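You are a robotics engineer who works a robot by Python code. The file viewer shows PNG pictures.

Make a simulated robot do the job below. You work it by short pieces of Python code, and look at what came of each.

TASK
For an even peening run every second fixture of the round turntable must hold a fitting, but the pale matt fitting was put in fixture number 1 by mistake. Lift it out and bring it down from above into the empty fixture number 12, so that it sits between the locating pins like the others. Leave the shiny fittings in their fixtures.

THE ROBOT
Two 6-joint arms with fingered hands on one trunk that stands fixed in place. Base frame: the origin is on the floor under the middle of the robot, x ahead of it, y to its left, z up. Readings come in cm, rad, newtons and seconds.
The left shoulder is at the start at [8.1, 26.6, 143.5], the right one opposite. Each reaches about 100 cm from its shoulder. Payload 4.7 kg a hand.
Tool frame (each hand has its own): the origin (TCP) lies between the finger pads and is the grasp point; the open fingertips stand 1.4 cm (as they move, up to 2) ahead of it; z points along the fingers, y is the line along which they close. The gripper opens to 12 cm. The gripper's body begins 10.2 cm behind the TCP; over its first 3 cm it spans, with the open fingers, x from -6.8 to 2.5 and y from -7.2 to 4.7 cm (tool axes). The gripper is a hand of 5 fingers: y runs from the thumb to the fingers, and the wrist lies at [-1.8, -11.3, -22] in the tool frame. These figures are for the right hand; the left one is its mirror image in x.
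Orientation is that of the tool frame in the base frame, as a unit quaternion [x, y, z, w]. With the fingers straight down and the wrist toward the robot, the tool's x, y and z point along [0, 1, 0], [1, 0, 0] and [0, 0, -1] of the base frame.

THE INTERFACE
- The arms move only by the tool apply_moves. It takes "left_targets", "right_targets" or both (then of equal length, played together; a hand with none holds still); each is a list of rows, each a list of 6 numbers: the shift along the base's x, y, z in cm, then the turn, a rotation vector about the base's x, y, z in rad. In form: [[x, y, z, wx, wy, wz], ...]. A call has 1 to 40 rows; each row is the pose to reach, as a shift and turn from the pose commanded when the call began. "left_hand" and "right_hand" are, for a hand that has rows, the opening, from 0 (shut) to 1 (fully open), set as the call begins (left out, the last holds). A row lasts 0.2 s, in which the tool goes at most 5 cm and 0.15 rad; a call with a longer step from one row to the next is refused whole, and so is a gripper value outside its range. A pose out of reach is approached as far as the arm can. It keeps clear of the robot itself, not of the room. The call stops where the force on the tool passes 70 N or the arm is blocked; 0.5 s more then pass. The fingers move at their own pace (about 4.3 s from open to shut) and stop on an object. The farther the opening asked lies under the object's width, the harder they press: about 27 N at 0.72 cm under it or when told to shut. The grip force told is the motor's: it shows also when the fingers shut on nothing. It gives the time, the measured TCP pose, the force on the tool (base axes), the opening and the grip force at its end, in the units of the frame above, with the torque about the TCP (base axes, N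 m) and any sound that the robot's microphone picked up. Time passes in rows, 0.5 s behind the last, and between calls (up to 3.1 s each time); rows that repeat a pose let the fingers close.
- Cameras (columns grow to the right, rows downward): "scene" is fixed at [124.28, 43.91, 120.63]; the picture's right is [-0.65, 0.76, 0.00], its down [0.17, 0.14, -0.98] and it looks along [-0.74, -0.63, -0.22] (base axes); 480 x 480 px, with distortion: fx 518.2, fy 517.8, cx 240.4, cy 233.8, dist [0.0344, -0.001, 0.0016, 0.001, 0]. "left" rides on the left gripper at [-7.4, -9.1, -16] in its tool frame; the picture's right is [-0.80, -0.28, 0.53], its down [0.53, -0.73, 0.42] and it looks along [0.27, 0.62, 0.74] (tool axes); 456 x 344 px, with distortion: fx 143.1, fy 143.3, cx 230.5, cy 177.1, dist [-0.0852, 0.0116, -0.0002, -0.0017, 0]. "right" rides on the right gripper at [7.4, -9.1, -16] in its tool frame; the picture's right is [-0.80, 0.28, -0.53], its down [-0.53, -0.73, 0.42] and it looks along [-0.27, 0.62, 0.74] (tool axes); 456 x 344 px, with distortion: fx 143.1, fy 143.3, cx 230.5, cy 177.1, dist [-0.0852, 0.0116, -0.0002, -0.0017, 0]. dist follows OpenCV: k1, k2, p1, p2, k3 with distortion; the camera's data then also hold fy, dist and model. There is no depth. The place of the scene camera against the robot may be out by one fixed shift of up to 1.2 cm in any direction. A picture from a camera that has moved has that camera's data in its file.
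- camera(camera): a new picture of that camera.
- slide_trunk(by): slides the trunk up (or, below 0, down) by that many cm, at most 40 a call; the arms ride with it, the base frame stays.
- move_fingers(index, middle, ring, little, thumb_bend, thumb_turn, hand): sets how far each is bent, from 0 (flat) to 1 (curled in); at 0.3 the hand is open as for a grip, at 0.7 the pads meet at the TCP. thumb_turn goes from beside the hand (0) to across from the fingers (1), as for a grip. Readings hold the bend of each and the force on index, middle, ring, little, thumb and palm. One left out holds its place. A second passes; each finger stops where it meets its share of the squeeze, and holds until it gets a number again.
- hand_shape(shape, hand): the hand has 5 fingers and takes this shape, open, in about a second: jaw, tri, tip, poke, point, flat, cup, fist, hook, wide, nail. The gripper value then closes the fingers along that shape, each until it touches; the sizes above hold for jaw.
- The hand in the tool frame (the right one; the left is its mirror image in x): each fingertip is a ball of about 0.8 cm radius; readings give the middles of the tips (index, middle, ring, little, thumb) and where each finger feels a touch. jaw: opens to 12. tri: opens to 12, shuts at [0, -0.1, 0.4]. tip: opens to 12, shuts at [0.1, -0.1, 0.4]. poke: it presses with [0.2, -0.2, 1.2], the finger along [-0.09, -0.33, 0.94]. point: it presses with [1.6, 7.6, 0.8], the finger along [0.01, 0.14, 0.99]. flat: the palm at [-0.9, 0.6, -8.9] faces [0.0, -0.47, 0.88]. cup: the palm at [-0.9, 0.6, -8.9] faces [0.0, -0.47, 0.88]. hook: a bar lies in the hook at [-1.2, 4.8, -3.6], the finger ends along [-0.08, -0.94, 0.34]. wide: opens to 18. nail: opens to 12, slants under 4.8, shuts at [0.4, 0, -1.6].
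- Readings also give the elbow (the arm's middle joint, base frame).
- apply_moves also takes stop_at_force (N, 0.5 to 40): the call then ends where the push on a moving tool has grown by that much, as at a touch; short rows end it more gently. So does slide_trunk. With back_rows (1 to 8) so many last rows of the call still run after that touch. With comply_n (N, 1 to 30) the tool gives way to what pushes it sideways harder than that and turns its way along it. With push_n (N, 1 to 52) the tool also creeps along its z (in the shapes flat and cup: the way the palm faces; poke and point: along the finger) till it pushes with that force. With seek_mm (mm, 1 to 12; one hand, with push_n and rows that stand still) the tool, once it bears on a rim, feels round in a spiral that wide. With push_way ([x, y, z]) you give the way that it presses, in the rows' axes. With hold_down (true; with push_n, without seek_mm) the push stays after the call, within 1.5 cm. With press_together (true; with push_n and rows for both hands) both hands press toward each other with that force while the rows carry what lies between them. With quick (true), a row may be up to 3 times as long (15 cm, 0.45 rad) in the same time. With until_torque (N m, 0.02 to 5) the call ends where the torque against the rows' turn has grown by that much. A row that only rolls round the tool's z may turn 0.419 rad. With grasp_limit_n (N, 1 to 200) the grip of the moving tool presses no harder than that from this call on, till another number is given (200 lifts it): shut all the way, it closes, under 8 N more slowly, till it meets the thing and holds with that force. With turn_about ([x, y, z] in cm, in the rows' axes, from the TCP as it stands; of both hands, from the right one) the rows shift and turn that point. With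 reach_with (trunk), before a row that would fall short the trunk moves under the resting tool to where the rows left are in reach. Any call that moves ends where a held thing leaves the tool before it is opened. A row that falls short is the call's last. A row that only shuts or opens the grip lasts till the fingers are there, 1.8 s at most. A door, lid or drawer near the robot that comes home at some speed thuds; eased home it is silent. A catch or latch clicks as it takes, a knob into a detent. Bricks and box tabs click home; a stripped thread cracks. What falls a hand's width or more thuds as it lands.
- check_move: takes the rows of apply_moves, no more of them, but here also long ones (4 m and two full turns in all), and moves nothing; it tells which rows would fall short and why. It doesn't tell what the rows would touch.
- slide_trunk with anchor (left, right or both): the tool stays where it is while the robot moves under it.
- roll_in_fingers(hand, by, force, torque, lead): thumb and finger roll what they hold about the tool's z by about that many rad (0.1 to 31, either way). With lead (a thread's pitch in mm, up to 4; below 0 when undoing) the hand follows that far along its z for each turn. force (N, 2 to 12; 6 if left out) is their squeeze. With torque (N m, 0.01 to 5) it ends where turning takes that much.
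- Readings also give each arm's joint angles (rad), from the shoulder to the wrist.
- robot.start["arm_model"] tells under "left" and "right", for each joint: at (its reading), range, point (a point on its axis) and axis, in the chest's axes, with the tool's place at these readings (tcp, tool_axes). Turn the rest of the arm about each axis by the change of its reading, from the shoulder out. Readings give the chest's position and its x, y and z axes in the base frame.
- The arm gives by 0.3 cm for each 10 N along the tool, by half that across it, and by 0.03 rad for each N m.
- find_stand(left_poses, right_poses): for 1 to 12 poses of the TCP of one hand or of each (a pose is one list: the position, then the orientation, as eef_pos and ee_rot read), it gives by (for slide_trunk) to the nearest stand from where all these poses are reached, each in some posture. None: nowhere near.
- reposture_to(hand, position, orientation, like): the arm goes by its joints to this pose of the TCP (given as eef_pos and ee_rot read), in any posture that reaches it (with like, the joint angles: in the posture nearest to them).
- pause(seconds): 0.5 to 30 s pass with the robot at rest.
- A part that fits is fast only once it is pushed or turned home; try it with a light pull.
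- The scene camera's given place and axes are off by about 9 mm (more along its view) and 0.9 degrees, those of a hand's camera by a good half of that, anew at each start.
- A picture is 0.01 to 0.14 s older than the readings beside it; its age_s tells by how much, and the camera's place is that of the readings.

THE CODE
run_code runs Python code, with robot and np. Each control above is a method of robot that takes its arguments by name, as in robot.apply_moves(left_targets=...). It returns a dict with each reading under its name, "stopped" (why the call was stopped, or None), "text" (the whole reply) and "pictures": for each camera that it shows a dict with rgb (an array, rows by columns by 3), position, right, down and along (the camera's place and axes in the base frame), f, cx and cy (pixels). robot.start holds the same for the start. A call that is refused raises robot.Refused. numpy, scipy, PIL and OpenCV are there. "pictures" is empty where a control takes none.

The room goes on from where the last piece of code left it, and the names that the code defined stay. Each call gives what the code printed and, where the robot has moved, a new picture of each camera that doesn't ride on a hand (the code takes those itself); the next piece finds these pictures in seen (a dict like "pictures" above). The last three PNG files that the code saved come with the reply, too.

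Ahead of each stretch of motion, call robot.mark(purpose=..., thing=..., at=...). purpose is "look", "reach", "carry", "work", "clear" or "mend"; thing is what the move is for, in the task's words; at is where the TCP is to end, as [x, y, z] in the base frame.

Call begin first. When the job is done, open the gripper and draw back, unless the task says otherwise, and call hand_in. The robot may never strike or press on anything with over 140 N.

Request:
begin()

```text
The code runs in /workdir/runs/start0.
time_s: 0.0
left_eef_pos: [72.82, 26.44, 101.67]
left_ee_rot: [0.707, 0.708, 0.0, -0.001]
left_force: [-0.2, -0.4, -0.5]
left_torque: [-0.05, 0.0, 0.01]
left_grip_width: 11.95
left_grasp_force: 0.0
left_shape: jaw
left_bend: [0.3, 0.3, 0.3, 0.3, 0.3, 0.97]
left_finger forces: [0.0, 0.0, 0.0, 0.0, 0.0, 0.1]
left_fingertips: [[-0.67, 6.8, 0.38], [1.25, 6.73, 0.51], [3.35, 6.84, -0.04], [5.09, 6.7, -2.18], [0.0, -6.9, 0.3]]
left_joint angles: [0.532, 0.209, 0.0, 1.642, 0.148, -1.508, 0.164]
left_elbow: [32.51, 33.38, 109.06]
right_eef_pos: [42.2, -52.03, 112.09]
right_ee_rot: [0.707, 0.707, 0.0, -0.001]
right_force: [-0.7, 0.4, -0.4]
right_torque: [0.02, -0.02, 0.01]
right_grip_width: 11.95
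right_grasp_force: 0.0
right_shape: jaw
right_bend: [0.3, 0.3, 0.3, 0.3, 0.3, 0.97]
right_finger forces: [0.0, 0.0, 0.1, 0.0, 0.0, 0.0]
right_fingertips: [[0.73, 6.83, 0.39], [-1.31, 6.87, 0.46], [-3.32, 6.83, 0.0], [-5.03, 6.72, -2.14], [-0.03, -6.88, 0.29]]
right_joint angles: [-0.517, 1.768, 0.0, 2.3, 0.707, -0.639, 1.143]
right_elbow: [6.57, -68.65, 150.95]
trunk travel left (down, up): [-90.9, 3.1]
chest position: [0.43, -0.25, 143.12]
chest axes: [[1.0, 0.0002, -0.0032], [-0.0002, 1.0, 0.0015], [0.0032, -0.0015, 1.0]]
at 0 s; pictures: scene
```

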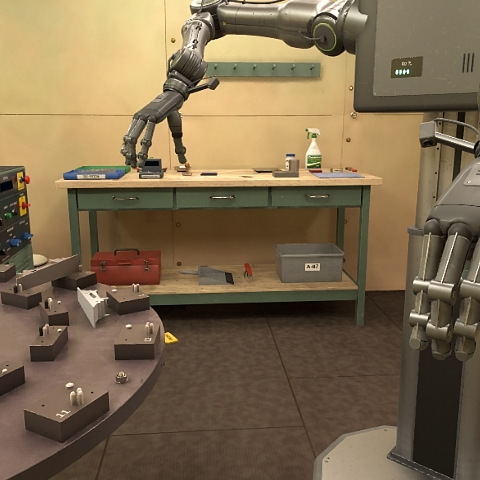

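```python
from PIL import Image
import cv2, json
def save(p,name,scale=2):
    im=Image.fromarray(p['rgb']); im=im.resize((im.width*scale,im.height*scale),Image.LANCZOS); im.save(name)
P={}
for c in ['scene','left','right']:
    r=robot.camera(camera=c)
    P[c]=r['pictures'][c]
    print({k:v for k,v in P[c].items() if k!='rgb'})
    save(P[c],c+'0.png',3 if c!='scene' else 2)
print(robot.start.keys())
print(robot.start['arm_model'])
```

```text
{'position': array([124.28,  43.91, 120.63]), 'right': array([-0.6486,  0.7611,  0.    ]), 'down': array([ 0.1674,  0.1427, -0.9755]), 'along': array([-0.7425, -0.6327, -0.22  ]), 'f': 518.2, 'cx': 240.4, 'cy': 233.8, 'fy': 517.8, 'dist': array([ 0.0344, -0.001 ,  0.0016,  0.001 ,  0.    ]), 'model': 'radial', 'age_s': 0.038}
{'position': array([ 63.87,  19.26, 117.89]), 'right': array([-0.2789, -0.8035, -0.5259]), 'down': array([-0.7336,  0.5317, -0.4233]), 'along': array([ 0.6197,  0.2677, -0.7377]), 'f': 143.1, 'cx': 230.5, 'cy': 177.1, 'fy': 143.3, 'dist': array([-0.0852,  0.0116, -0.0002, -0.0017,  0.    ]), 'model': 'radial', 'age_s': 0.051}
{'position': array([ 33.19, -44.7 , 128.03]), 'right': array([ 0.2802, -0.8042,  0.5241]), 'down': array([-0.7339, -0.5314, -0.4229]), 'along': array([ 0.6187, -0.2662, -0.7392]), 'f': 143.1, 'cx': 230.5, 'cy': 177.1, 'fy': 143.3, 'dist': array([-0.0852,  0.0116, -0.0002, -0.0017,  0.    ]), 'model': 'radial', 'age_s': 0.028}
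dict_keys(['stopped', 'text', 'time_s', 'left_eef_pos', 'left_ee_rot', 'left_force', 'left_torque', 'left_grip_width', 'left_grasp_force', 'left_shape', 'left_bend', 'left_finger forces', 'left_fingertips', 'left_joint angles', 'left_elbow', 'right_eef_pos', 'right_ee_rot', 'right_force', 'right_torque', 'right_grip_width', 'right_grasp_force', 'right_shape', 'right_bend', 'right_finger forces', 'right_fingertips', 'right_joint angles', 'right_elbow', 'trunk travel left (down, up)', 'chest position', 'chest axes', 'pictures', 'arm_model'])
{'left': {'at': [0.53215, 0.20892, 0.0, 1.6427, 0.14835, -1.50796, 0.16319], 'range': [[-1.15192, 2.96706], [-0.40143, 2.56563], [0.0, 0.0], [0.03491, 2.51327], [-2.86234, 2.86234], [-2.00713, 2.00713], [-3.00197, 3.00197]], 'point': [[6.54, 19.35, 0.02], [7.68, 26.81, 0.31], [14.18, 28.93, -10.52], [32.15, 33.39, -34.2], [42.56, 32.21, -31.11], [60.77, 28.65, -18.98], [64.1, 28.64, -23.36]], 'axis': [[0.0009, -0.9558, -0.2941], [0.8602, -0.1492, 0.4876], [0.0, 0.0, 0.0], [-0.0455, -0.9749, -0.218], [-0.8215, 0.1607, -0.5472], [-0.129, -0.987, -0.0962], [-0.606, 0.0016, 0.7954]], 'slides': [False, False, False, False, False, False, False], 'tcp': [72.23, 26.82, -40.95], 'tool_axes': [[-0.0003, 1.0, -0.0023], [1.0, 0.0003, 0.0053], [0.0053, -0.0023, -1.0]]}, 'right': {'at': [-0.51679, 1.76889, 0.0, 2.30017, 0.70599, -0.63809, 1.14232], 'range': [[-1.15192, 2.96706], [-0.40143, 2.56563], [0.0, 0.0], [0.03491, 2.51327], [-2.86234, 2.86234], [-2.00713, 2.00713], [-3.00197, 3.00197]], 'point': [[6.54, -18.91, 0.08], [5.44, -26.38, 0.37], [4.79, -38.88, 3.07], [6.08, -68.53, 7.85], [14.97, -65.56, 2.23], [30.12, -53.56, -8.63], [33.45, -53.57, -13.01]], 'axis': [[-0.0009, -0.9549, 0.297], [-0.8709, 0.1467, 0.469], [0.0, 0.0, 0.0], [0.4887, 0.1597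, 0.8577], [0.6834, 0.5411, -0.4901], [0.7238, -0.4142, 0.5519], [0.6058, -0.0014, -0.7956]], 'slides': [False, False, False, False, False, False, False], 'tcp': [41.57, -51.82, -30.61], 'tool_axes': [[-0.0002, 1.0, -0.0019], [1.0, 0.0002, 0.005], [0.005, -0.0019, -1.0]]}}
at 0 s; pictures: scene0.png, left0.png, right0.png
```

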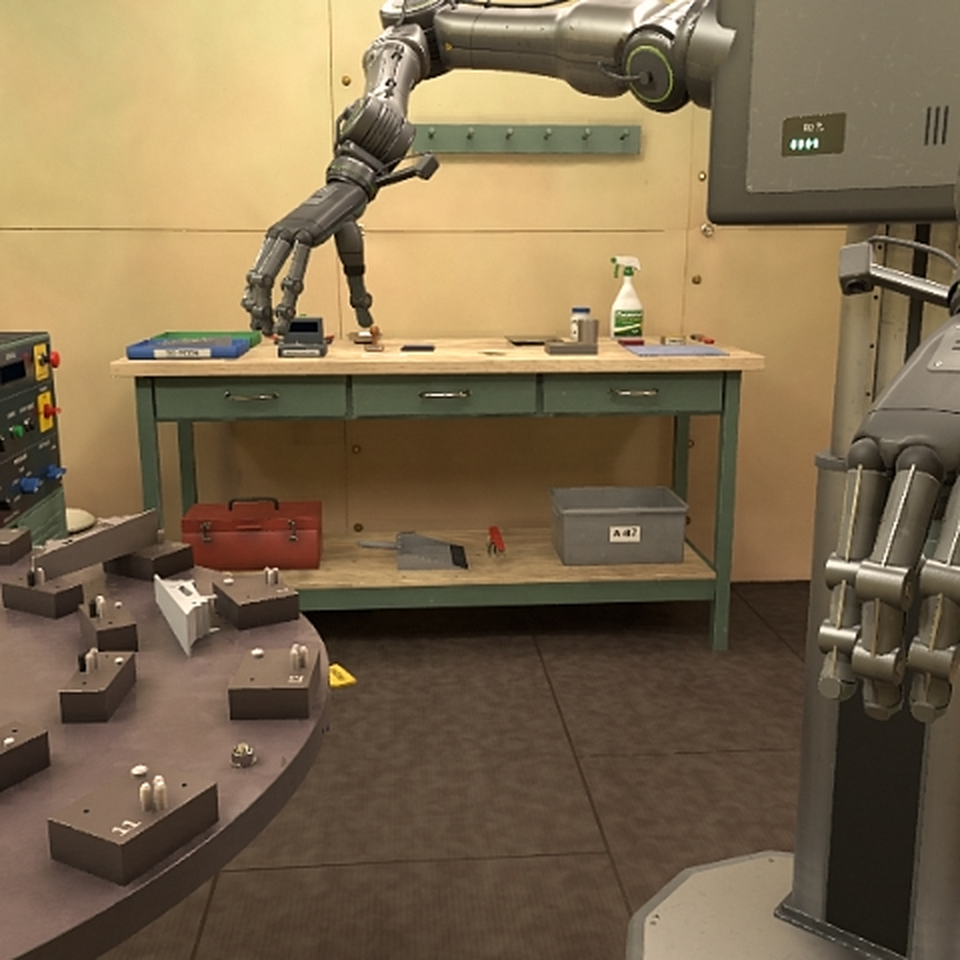

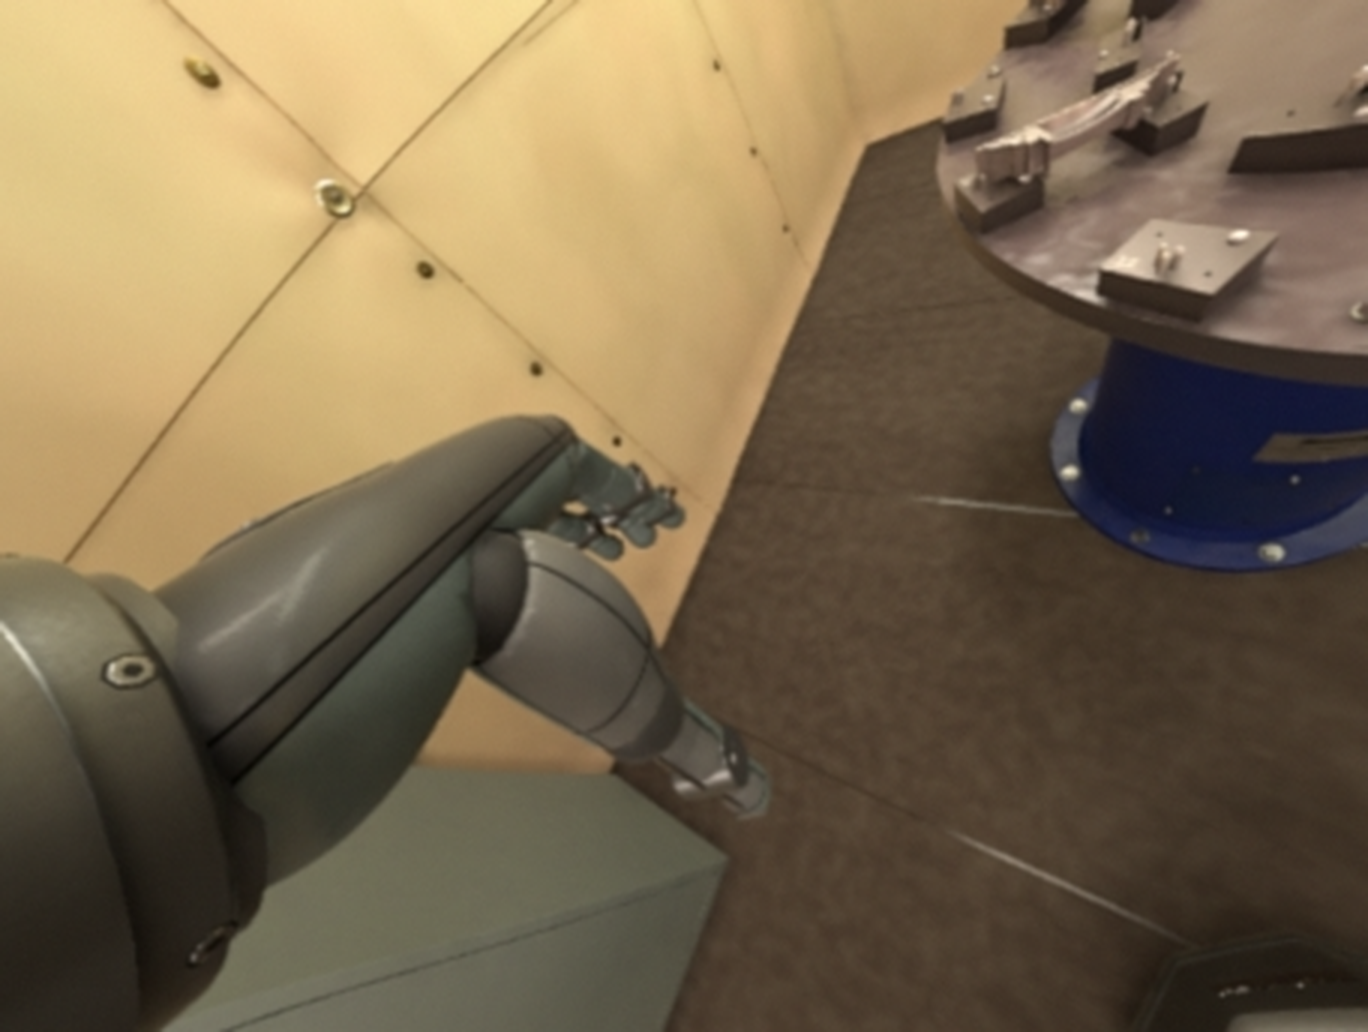

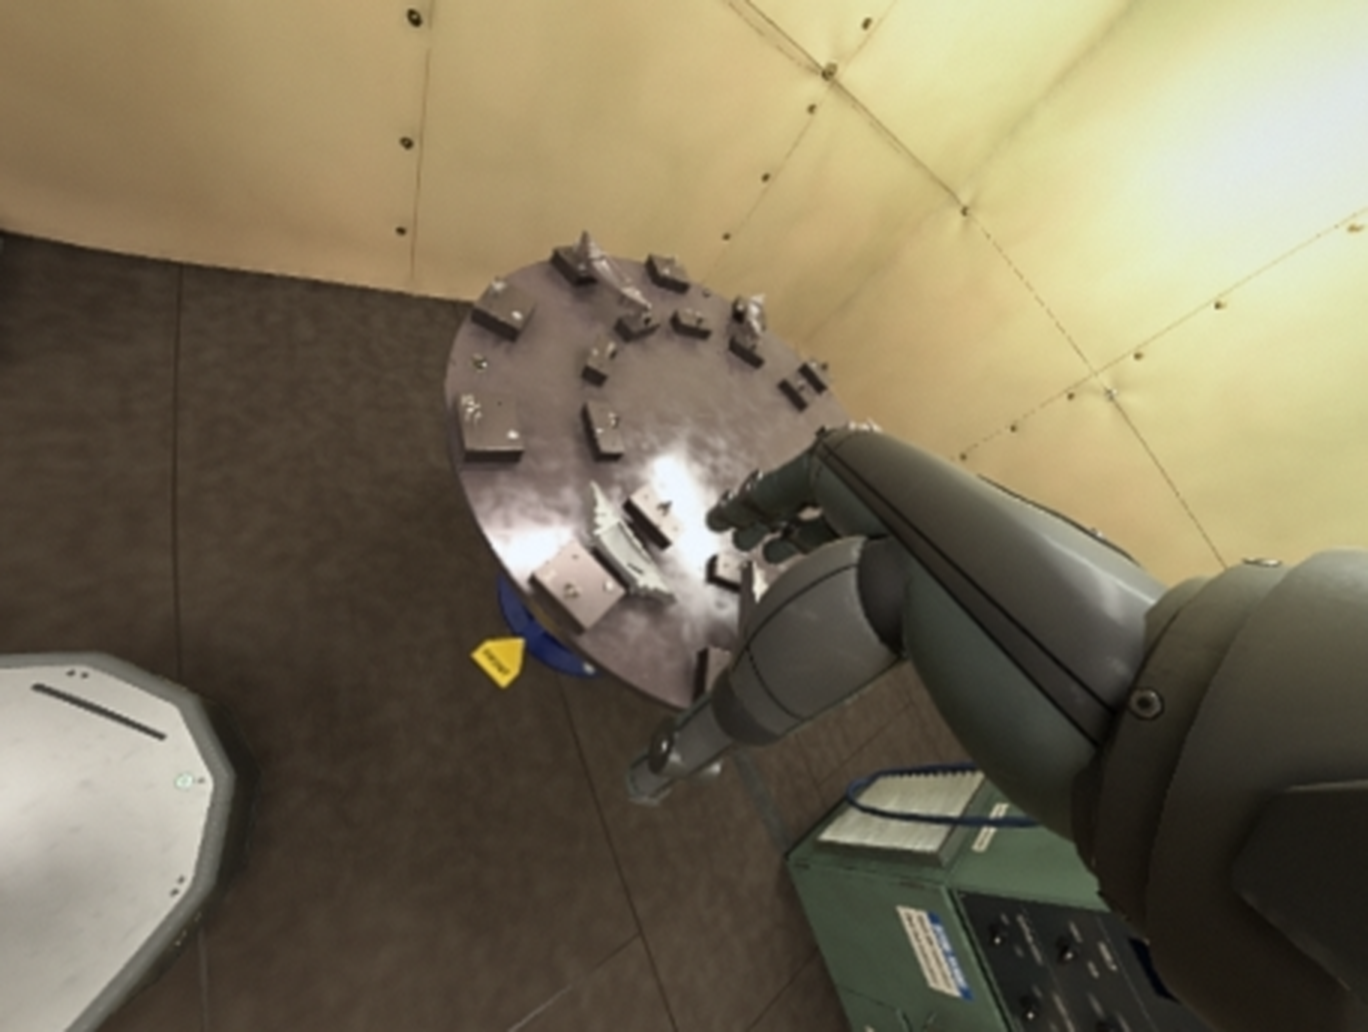

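```python
def crop(p,box,name,scale=6,grid=None):
    im=Image.fromarray(p['rgb'] if isinstance(p,dict) else p).crop(box); im=im.resize((im.width*scale,im.height*scale),Image.BICUBIC)
    a=np.array(im)
    if grid:
        for x in range((box[0]//grid+1)*grid,box[2],grid):
            X=int((x-box[0]+0.5)*scale); cv2.line(a,(X,0),(X,8),(0,255,0),1); cv2.putText(a,str(x),(X-12,20),0,0.4,(0,255,0),1)
        for y in range((box[1]//grid+1)*grid,box[3],grid):
            Y=int((y-box[1]+0.5)*scale); cv2.line(a,(0,Y),(8,Y),(0,255,0),1); cv2.putText(a,str(y),(10,Y+4),0,0.4,(0,255,0),1)
    Image.fromarray(a).save(name)
def avg(c,n=8):
    ps=[robot.camera(camera=c)['pictures'][c] for i in range(n)]
    p=dict(ps[-1]); p['rgb']=np.mean([q['rgb'].astype(float) for q in ps],0).round().astype(np.uint8); return p
S0=avg('scene');R0=avg('right');L0=avg('left')
crop(S0,(0,240,180,380),'a.png',7,10)
crop(S0,(0,340,180,480),'b.png',7,10)
crop(R0,(140,70,300,240),'c.png',7,10)
```

```text
at 0 s; pictures: a.png, b.png, c.png
```

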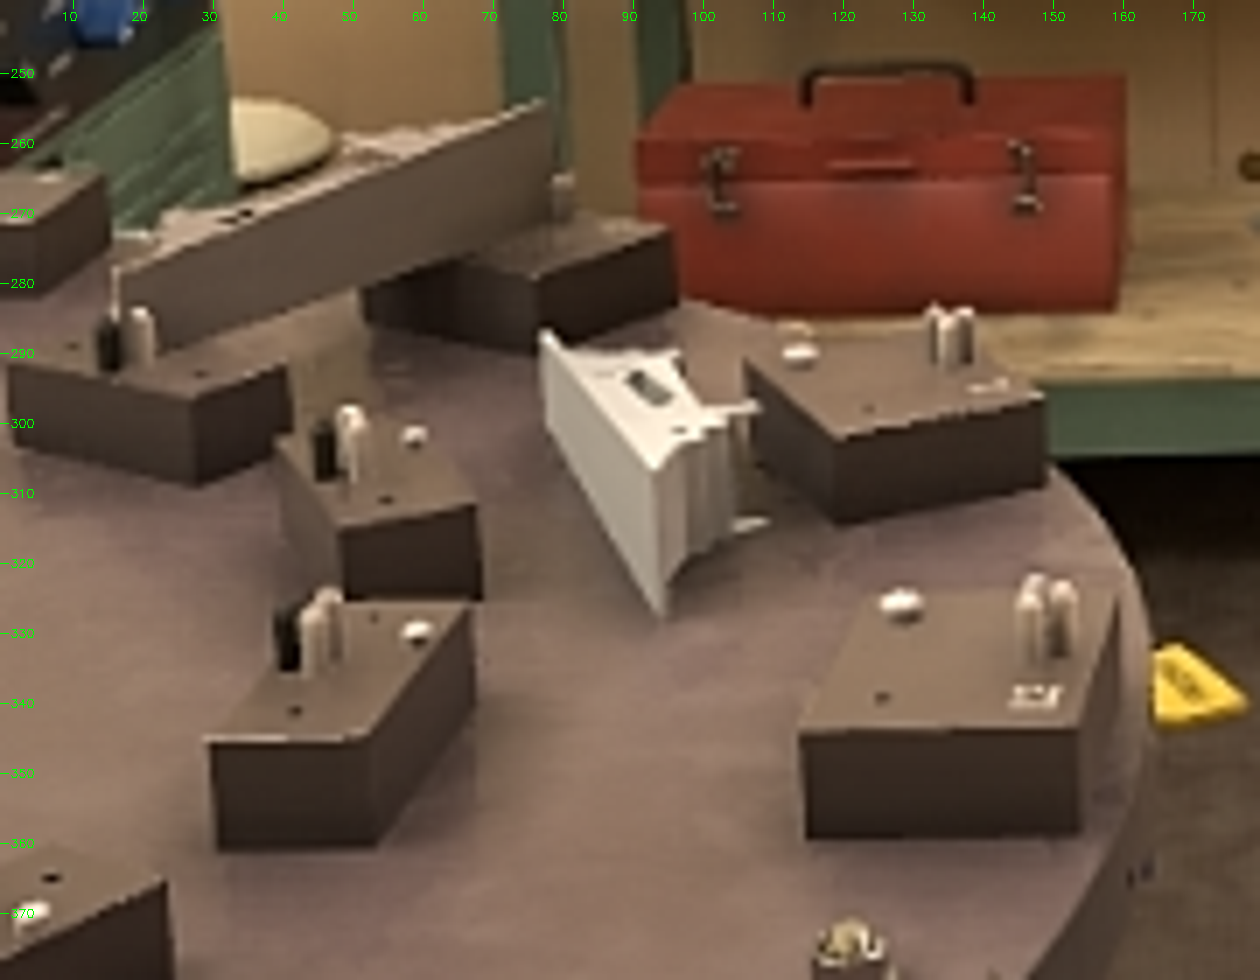

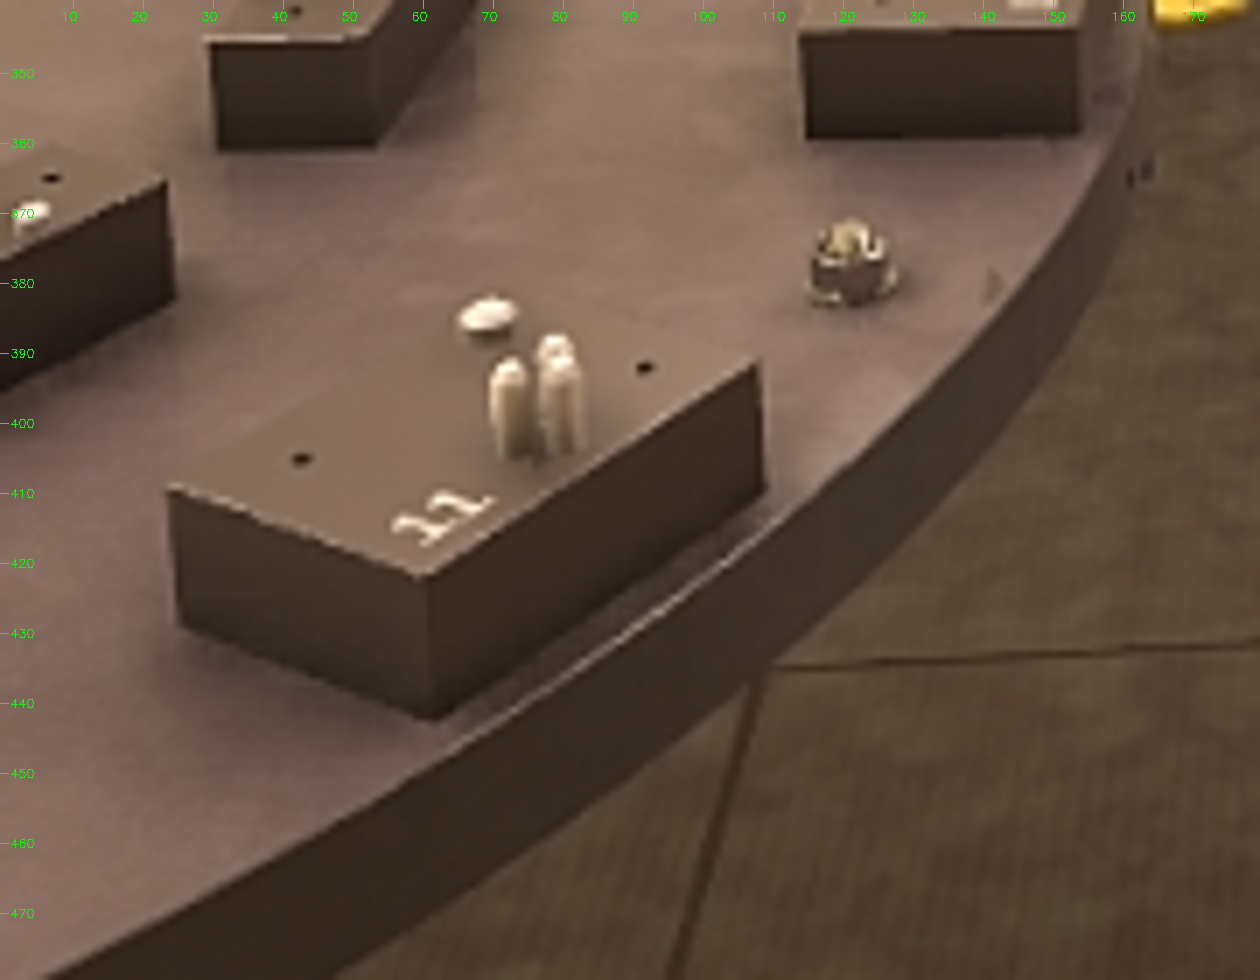

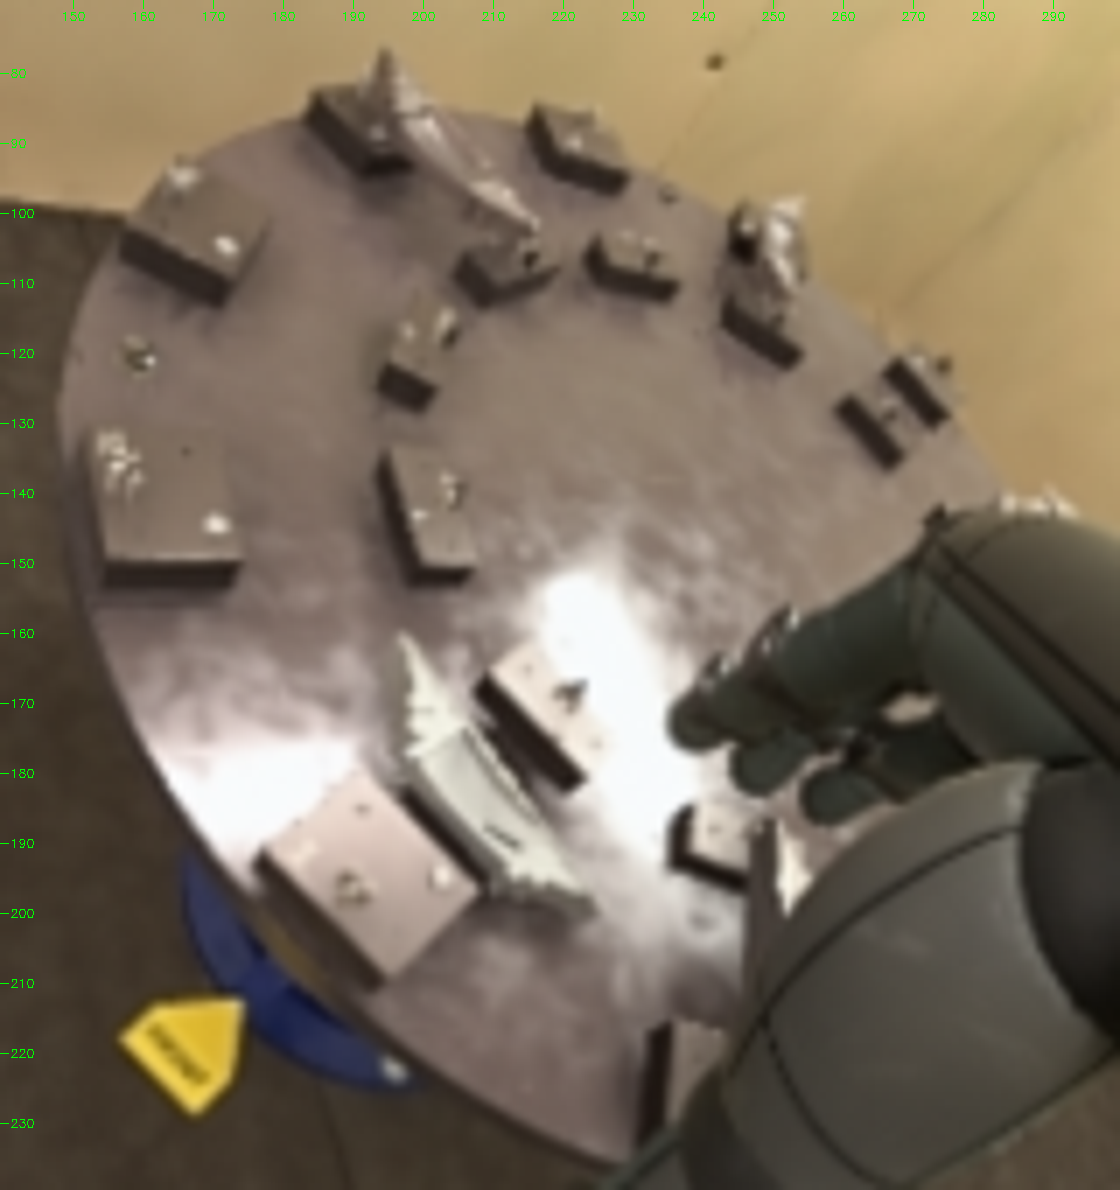

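```python
crop(L0,(300,0,456,130),'a.png',8,10)
def K(p): return np.array([[p['f'],0,p['cx']],[0,p['fy'],p['cy']],[0,0,1.]])
def Rm(p): return np.array([p['right'],p['down'],p['along']])
def ray(p,uv):
    x=cv2.undistortPointsIter(np.array([[uv]],float),K(p),np.array(p['dist']),None,None,(3,100,1e-9))[0,0] if hasattr(cv2,'undistortPointsIter') else cv2.undistortPoints(np.array([[uv]],float),K(p),np.array(p['dist']))[0,0]
    d=Rm(p).T@np.array([x[0],x[1],1]); return np.array(p['position']),d/np.linalg.norm(d)
def proj(p,X):
    X=np.atleast_2d(np.array(X,float)); Xc=(X-p['position'])@Rm(p).T
    return cv2.projectPoints(Xc,np.zeros(3),np.zeros(3),K(p),np.array(p['dist']))[0][:,0]
def onz(p,uv,z):
    o,d=ray(p,uv); return o+d*(z-o[2])/d[2]
def tri(*obs):
    A=np.zeros((3,3));b=np.zeros(3)
    for p,uv in obs:
        o,d=ray(p,uv);M=np.eye(3)-np.outer(d,d);A+=M;b+=M@o
    X=np.linalg.solve(A,b)
    return X,[np.round(proj(p,X)[0]-uv,1) for p,uv in obs]
np.set_printoptions(precision=2,suppress=True)
print('btn12',tri((S0,(128.3,326)),(R0,(170.4,144.3))))
print('btn1',tri((S0,(113.7,290)),(R0,(202.5,194.7))))
print('btn11',tri((S0,(69.3,384.5)),(R0,(171.7,104.5)),(L0,(412.5,78.5))))
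print('btn12in',tri((S0,(59.2,330)),(R0,(199.3,143.2))))
print('nut',tri((S0,(121,374)),(R0,(159.5,120.3))))
print('tip',tri((S0,(93,306.5)),(R0,(197,160.3))))
print('tip2',tri((S0,(77.5,287)),(R0,(224.5,199.5))))
```

```text
btn12 (array([ 68.01, -33.4 ,  81.92]), [array([-4.9, -1.5]), array([-2.6,  0.6])])
btn1 (array([ 56.84, -53.05,  81.93]), [array([-3.4, -1.5]), array([-2.3,  0.8])])
btn11 (array([ 87.51, -22.16,  82.01]), [array([-6.6, -2.1]), array([-1.8, -0. ]), array([0.7, 1. ])])
btn12in (array([ 77.13, -41.97,  81.86]), [array([-3.9, -2.1]), array([-1.8,  0.6])])
nut (array([ 77.6 , -23.  ,  79.32]), [array([-5.4, -1.4]), array([-2.3,  0.3])])
tip (array([ 67.73, -44.98,  83.04]), [array([-3.8, -1.8]), array([-2.1,  0.7])])
tip2 (array([ 60.28, -61.97,  81.56]), [array([-2.1, -1.2]), array([-1.4,  0.6])])
at 0 s; pictures: a.png
```

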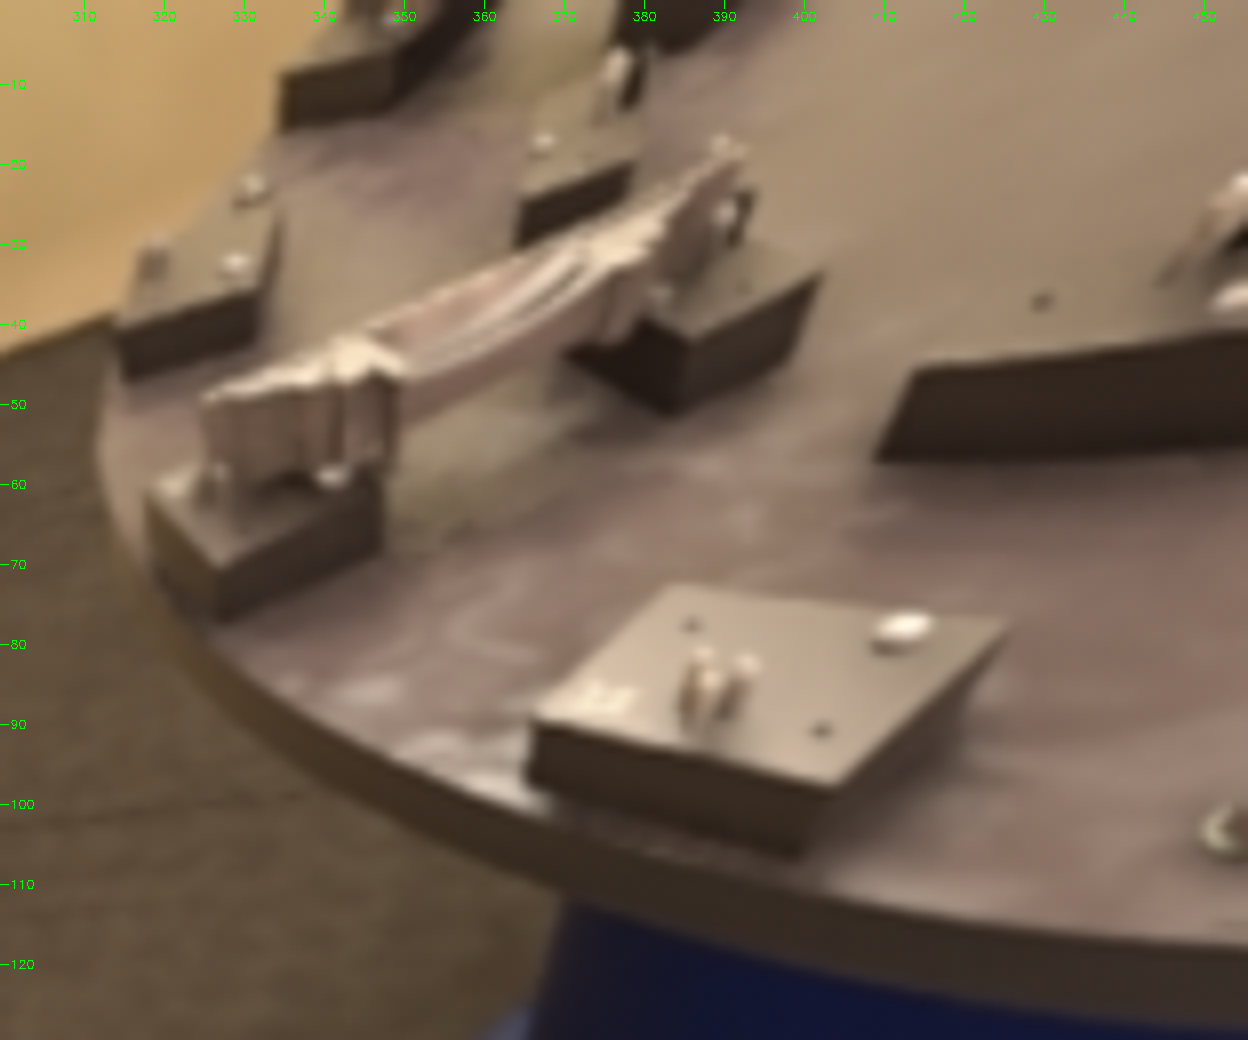

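```python
def top(p,z,x0,x1,y0,y1,s=20,name=None,grid=5):
    # image: up = +x, left = +y
    xs=np.arange(x1,x0,-1/s); ys=np.arange(y1,y0,-1/s)
    X,Y=np.meshgrid(xs,ys,indexing='ij')
    uv=proj(p,np.c_[X.ravel(),Y.ravel(),np.full(X.size,z)]).reshape(X.shape+(2,)).astype(np.float32)
    a=cv2.remap(p['rgb'],uv[...,0],uv[...,1],cv2.INTER_CUBIC)
    if grid:
        for x in np.arange(np.ceil(x0/grid)*grid,x1,grid):
            r=int((x1-x)*s); cv2.line(a,(0,r),(10,r),(0,255,0),1); cv2.putText(a,'%g'%x,(12,r+4),0,0.4,(0,255,0),1)
        for y in np.arange(np.ceil(y0/grid)*grid,y1,grid):
            c=int((y1-y)*s); cv2.line(a,(c,0),(c,10),(0,255,0),1); cv2.putText(a,'%g'%y,(c-10,22),0,0.4,(0,255,0),1)
    if name: Image.fromarray(a).save(name)
    return a
def proj(p,X):
    X=np.atleast_2d(np.array(X,float)); Xc=(X-p['position'])@Rm(p).T
    x=Xc[:,0]/Xc[:,2];y=Xc[:,1]/Xc[:,2];k1,k2,p1,p2,k3=p['dist'];r2=x*x+y*y
    g=1+k1*r2+k2*r2*r2+k3*r2**3
    xd=x*g+2*p1*x*y+p2*(r2+2*x*x); yd=y*g+p1*(r2+2*y*y)+2*p2*x*y
    return np.c_[p['f']*xd+p['cx'],p['fy']*yd+p['cy']]
top(R0,81.5,40,140,-105,-5,11,'a.png')
top(S0,81.5,40,110,-85,-5,14,'b.png')
top(L0,81.5,70,130,-65,-5,16,'c.png');
```

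```text
at 0 s; pictures: a.png, b.png, c.png
```

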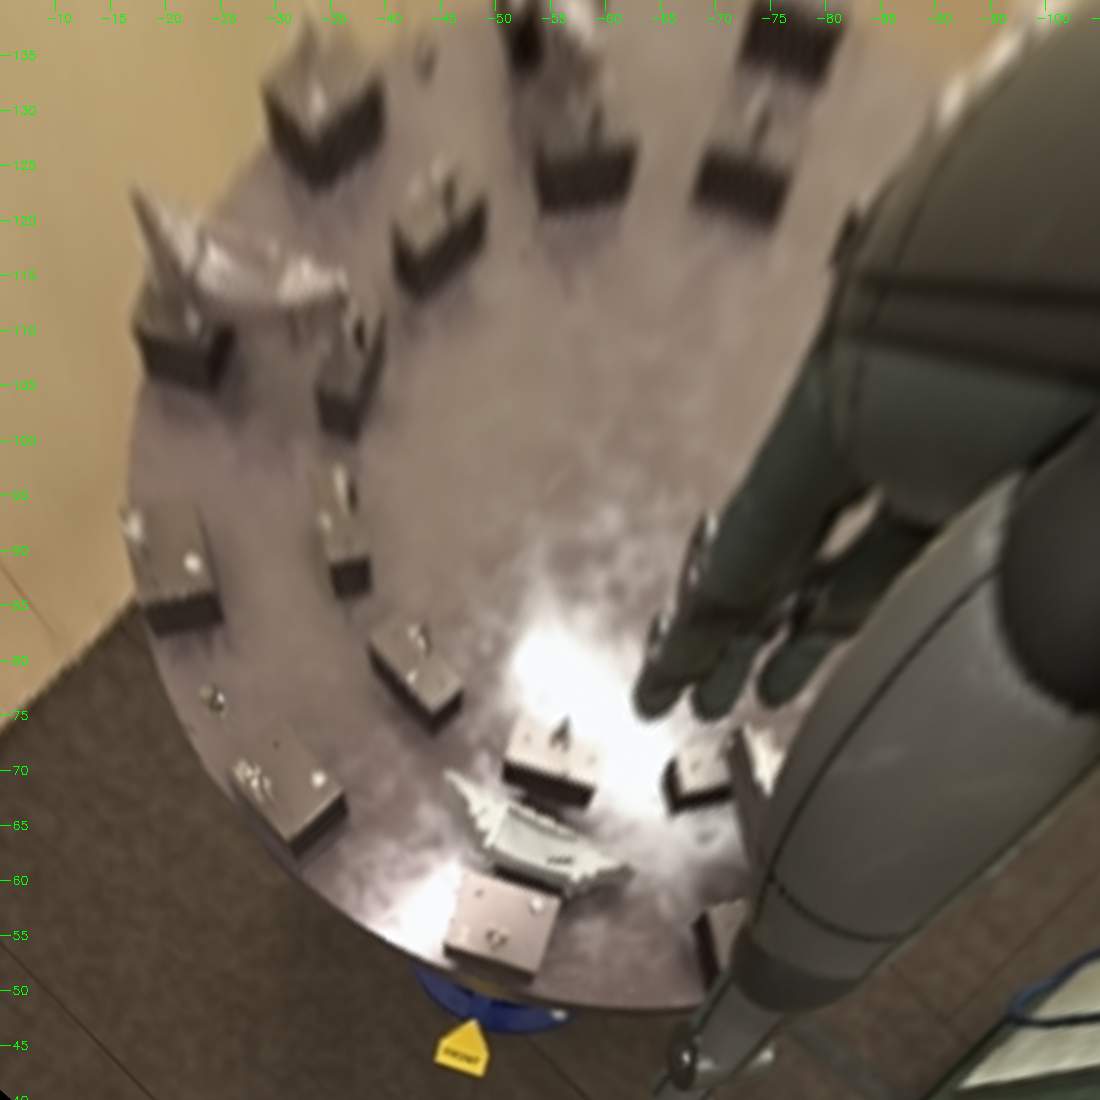

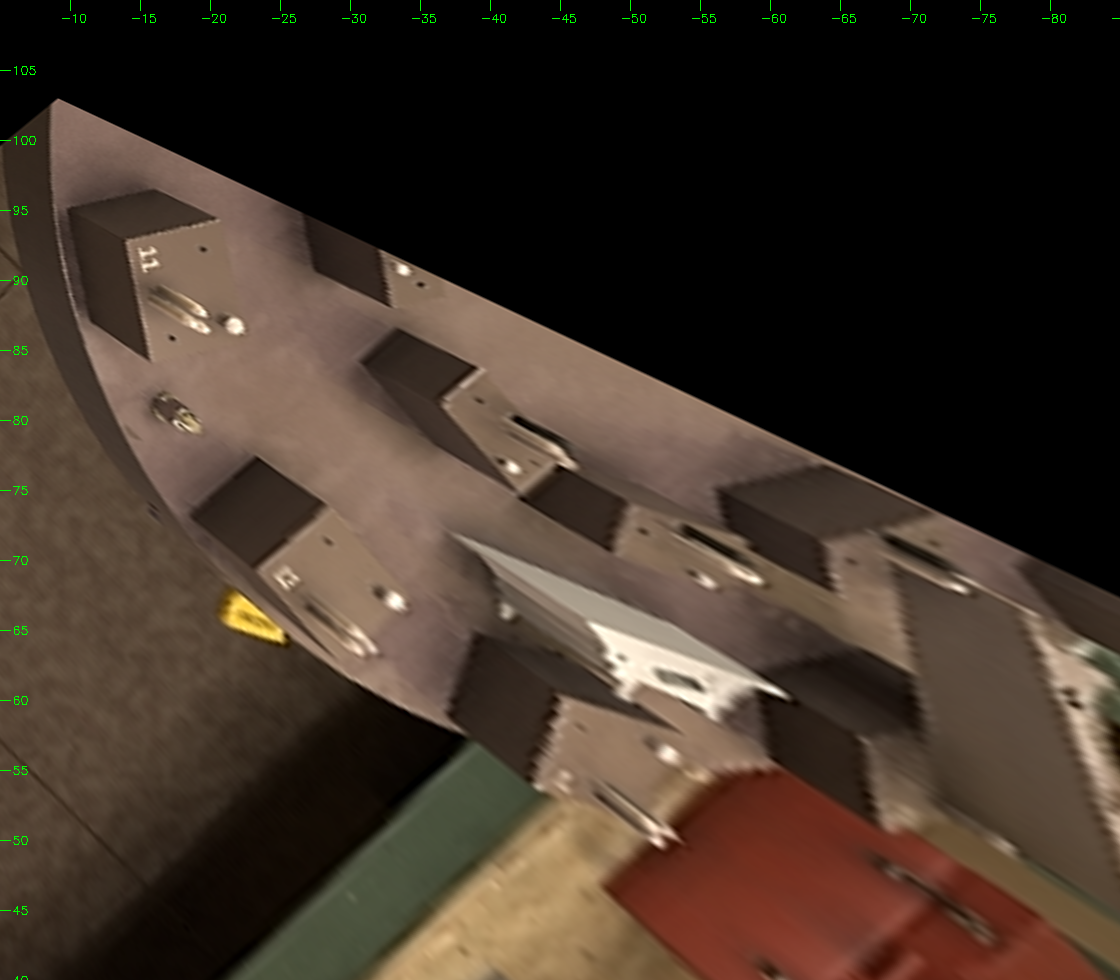

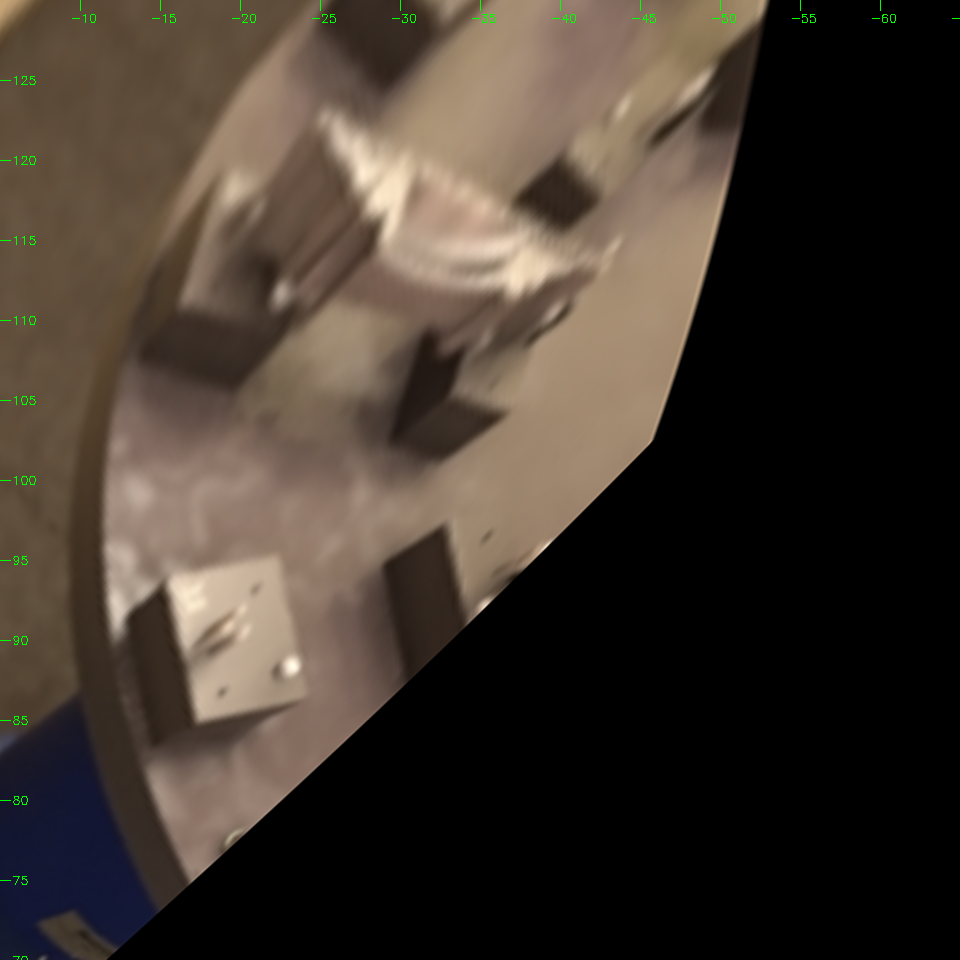

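```python
from scipy.optimize import least_squares
from scipy.spatial.transform import Rotation as Rot
PICS={'S0':dict(S0,cam='scene'),'R0':dict(R0,cam='right'),'L0':dict(L0,cam='left')}
par=dict(cx=99,cy=-61,zt=81.5,th=np.radians(135),h=3,
 ou0=39.5,ou1=46.5,ov0=-4.5,ov1=4.5,iu0=25.5,iu1=29.5,iv0=-4.5,iv1=4.5,
 hAu=41,hAv=-3,hBu=45,hBv=3)
for c in ['scene','right','left']:
    for i in range(6): par[f'{c}{i}']=0.
def corr(p,q):
    c=p['cam']; d=np.array([q[f'{c}{i}'] for i in range(6)])
    if p.get('name') and (p['name']+'_0') in q: d=d+np.array([q[f"{p['name']}_{i}"] for i in range(6)])
    R=Rm(p); U,_,Vt=np.linalg.svd(R); R=U@Vt
    o=dict(p); o['position']=np.array(p['position'])+R.T@d[:3]
    R2=Rot.from_rotvec(d[3:]).as_matrix().T@R
    o['right'],o['down'],o['along']=R2; return o
def fx(q,k,u,v,w=0):
    t=q['th']+np.radians(30)*(k-12)
    u,v,w=np.broadcast_arrays(u,v,w)
    return np.stack([q['cx']+u*np.cos(t)-v*np.sin(t),q['cy']+u*np.sin(t)+v*np.cos(t),q['zt']+w],-1)
def pt(q,k,n):
    if n[0] in 'oi' and len(n)==4 and n[1] in '01':
        return fx(q,k,q[n[0]+'u'+n[1]],q[n[0]+'v'+n[2]],0 if n[3]=='t' else -q['h'])
    return fx(q,k,q[n+'u'],q[n+'v'],q.get(n+'w',0))
OBS=[('S0',12,'o00t',113.5,344.1),('S0',12,'o10t',153.6,343.4),('S0',12,'o11t',159.4,324.1),('S0',12,'o00b',114.6,359.4),('S0',12,'o10b',153.9,358.6),
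('S0',12,'i00t',29.1,345.4),('S0',12,'i10t',52.1,345.1),('S0',12,'i11t',66.9,325.8),('S0',12,'i00b',30.5,361.2),('S0',12,'i10b',53.2,360.6),
('S0',13,'o01t',105.8,290.6),('S0',13,'o00t',118.5,302.2),('S0',13,'o10t',148.6,296.1),('S0',13,'o00b',119.2,314.5),('S0',13,'o10b',149.1,308.8),
('S0',13,'i00t',47.6,314.9),('S0',13,'i10t',67.8,311.5),('S0',13,'i01t',38.9,301.9),
('S0',14,'i00t',27.1,296.2),('S0',14,'i10t',40.6,291.5),('S0',14,'i01t',0.2,291.2),('S0',14,'i00b',27.8,309.1),('S0',14,'o00t',75.9,279.2),('S0',14,'o10t',95.5,272.2),
('S0',11,'o00t',23.4,408.9),('S0',11,'o10t',60.1,421.8),('S0',11,'o11t',107.8,390.9),('S0',11,'o00b',25.2,428.6),('S0',11,'o10b',61.2,442.6),('S0',11,'o11b',108.9,409.5),
('S0',11,'hA',42.6,405.1),('S0',11,'hB',91.6,391.9),('S0',11,'i11t',23.1,365.1),('S0',11,'i11b',24.5,382.1),
('R0',12,'o11t',154.5,149.6),('R0',12,'o01t',174.1,149.6),('R0',12,'o10t',152.1,130.9),('R0',12,'i11t',199.1,150.5),('R0',12,'i01t',207.4,150.5),('R0',12,'i10t',194.8,133.6),
('R0',13,'o10t',176.4,190.9),('R0',13,'o11t',195.2,209.5),('R0',13,'o01t',207.9,196.4),('R0',13,'o00t',190.9,179.2),('R0',13,'i10t',208.6,165.9),('R0',13,'i11t',223.4,179.8),
('R0',11,'o11t',156.9,102.6),('R0',11,'o01t',172.6,109.6),
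('L0',11,'o10t',365.9,89.1),('L0',11,'o11t',403.9,97.8),('L0',11,'o01t',426,77),('L0',11,'o00t',383,72.4),('L0',11,'hA',386,77.6),('L0',11,'hB',402.1,90.9),
('L0',11,'i10t',413.9,45.6),('L0',11,'i10b',408.8,57.3),('L0',10,'i11t',386,42),('L0',10,'i01t',402.6,33),('L0',10,'i11b',383.5,51.4),
('L0',10,'o11t',327.3,70.4),('L0',10,'o10t',317.8,60.4),('L0',9,'o11t',313.9,42.4),('L0',9,'o01t',332.3,35.4)]
def priors(q):
    r=[]
    for c,s in [('scene',1),('right',.55),('left',.55)]:
        r+= [q[f'{c}{i}']/((0.8 if c=='scene' else 0.55)*s) for i in range(3)]+[q[f'{c}{i}']/(0.01*s) for i in range(3,6)]
    for n in PICS:
        if n+'_0' in q: r+=[q[f'{n}_{i}']/0.06 for i in range(3)]+[q[f'{n}_{i}']/0.002 for i in range(3,6)]
    return r
def solve(par,fun,keys=None,**kw):
    keys=keys or list(par)
    f=lambda x: fun({**par,**dict(zip(keys,x))})
    s=least_squares(f,[par[k] for k in keys],x_scale='jac',**kw)
    try: sd=np.sqrt(np.diag(np.linalg.pinv(s.jac.T@s.jac)))
    except: sd=np.zeros(len(keys))
    return {**par,**dict(zip(keys,s.x))},dict(zip(keys,sd)),s
def res_pts(q):
    C={n:corr(p,q) for n,p in PICS.items()}
    return np.concatenate([proj(C[o[0]],pt(q,o[1],o[2]))[0]-o[3:5] for o in OBS])
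par,sd,s=solve(par,lambda q:np.r_[res_pts(q)/0.5,priors(q)])
for k in par: print(k,round(par[k],3),round(sd[k],3))
print(np.degrees(par['th']),res_pts(par).std(),abs(res_pts(par)).max())
```

```text
cx 99.889 0.419
cy -63.834 0.435
zt 81.627 0.383
th 2.313 0.005
h 2.949 0.038
ou0 42.209 0.249
ou1 49.137 0.285
ov0 -4.579 0.171
ov1 4.339 0.174
iu0 27.612 0.178
iu1 31.492 0.195
iv0 -4.414 0.12
iv1 4.265 0.122
hAu 43.862 0.269
hAv -2.781 0.171
hBu 47.311 0.284
hBv 2.965 0.183
scene0 -1.147 0.391
scene1 0.484 0.35
scene2 0.339 0.549
scene3 0.007 0.002
scene4 -0.004 0.004
scene5 0.0 0.002
right0 0.009 0.272
right1 -0.103 0.28
right2 -0.357 0.262
right3 0.007 0.004
right4 -0.005 0.004
right5 0.001 0.004
left0 0.104 0.266
left1 0.056 0.25
left2 0.211 0.256
left3 0.001 0.003
left4 -0.004 0.004
left5 -0.001 0.004
132.5481356370703 0.3052358508996505 1.1008260676952872
at 0 s; pictures: none, as the robot has not moved
```

```python
S0=avg('scene',24); PICS['S0']=dict(S0,cam='scene')
def cropa(p,box,scale=12,grid=5,gam=1.0):
    a=p['rgb'] if isinstance(p,dict) else p
    a=(255*(a/255.)**gam).astype(np.uint8)
    im=Image.fromarray(a).crop(box); a=np.array(im.resize((im.width*scale,im.height*scale),Image.BICUBIC))
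    if grid:
        for x in range((box[0]//grid+1)*grid,box[2],grid):
            X=int((x-box[0]+0.5)*scale); cv2.line(a,(X,0),(X,8),(0,255,0),1); cv2.putText(a,str(x),(X-12,20),0,0.4,(0,255,0),1)
        for y in range((box[1]//grid+1)*grid,box[3],grid):
            Y=int((y-box[1]+0.5)*scale); cv2.line(a,(0,Y),(8,Y),(0,255,0),1); cv2.putText(a,str(y),(10,Y+4),0,0.4,(0,255,0),1)
    return a
def sv(a,n): Image.fromarray(np.ascontiguousarray(a)).save(n)
sv(np.vstack([np.hstack([cropa(S0,(60,378,92,410),18),cropa(S0,(124,314,156,346),18)]),np.hstack([cropa(S0,(34,316,66,348),18),cropa(S0,(36,290,68,322),18)])]),'a.png')
sv(cropa(S0,(68,280,120,335),20),'b.png')
sv(cropa(S0,(5,248,95,302),15,gam=0.7),'c.png')
```

```text
at 0 s; pictures: a.png, b.png, c.png
```

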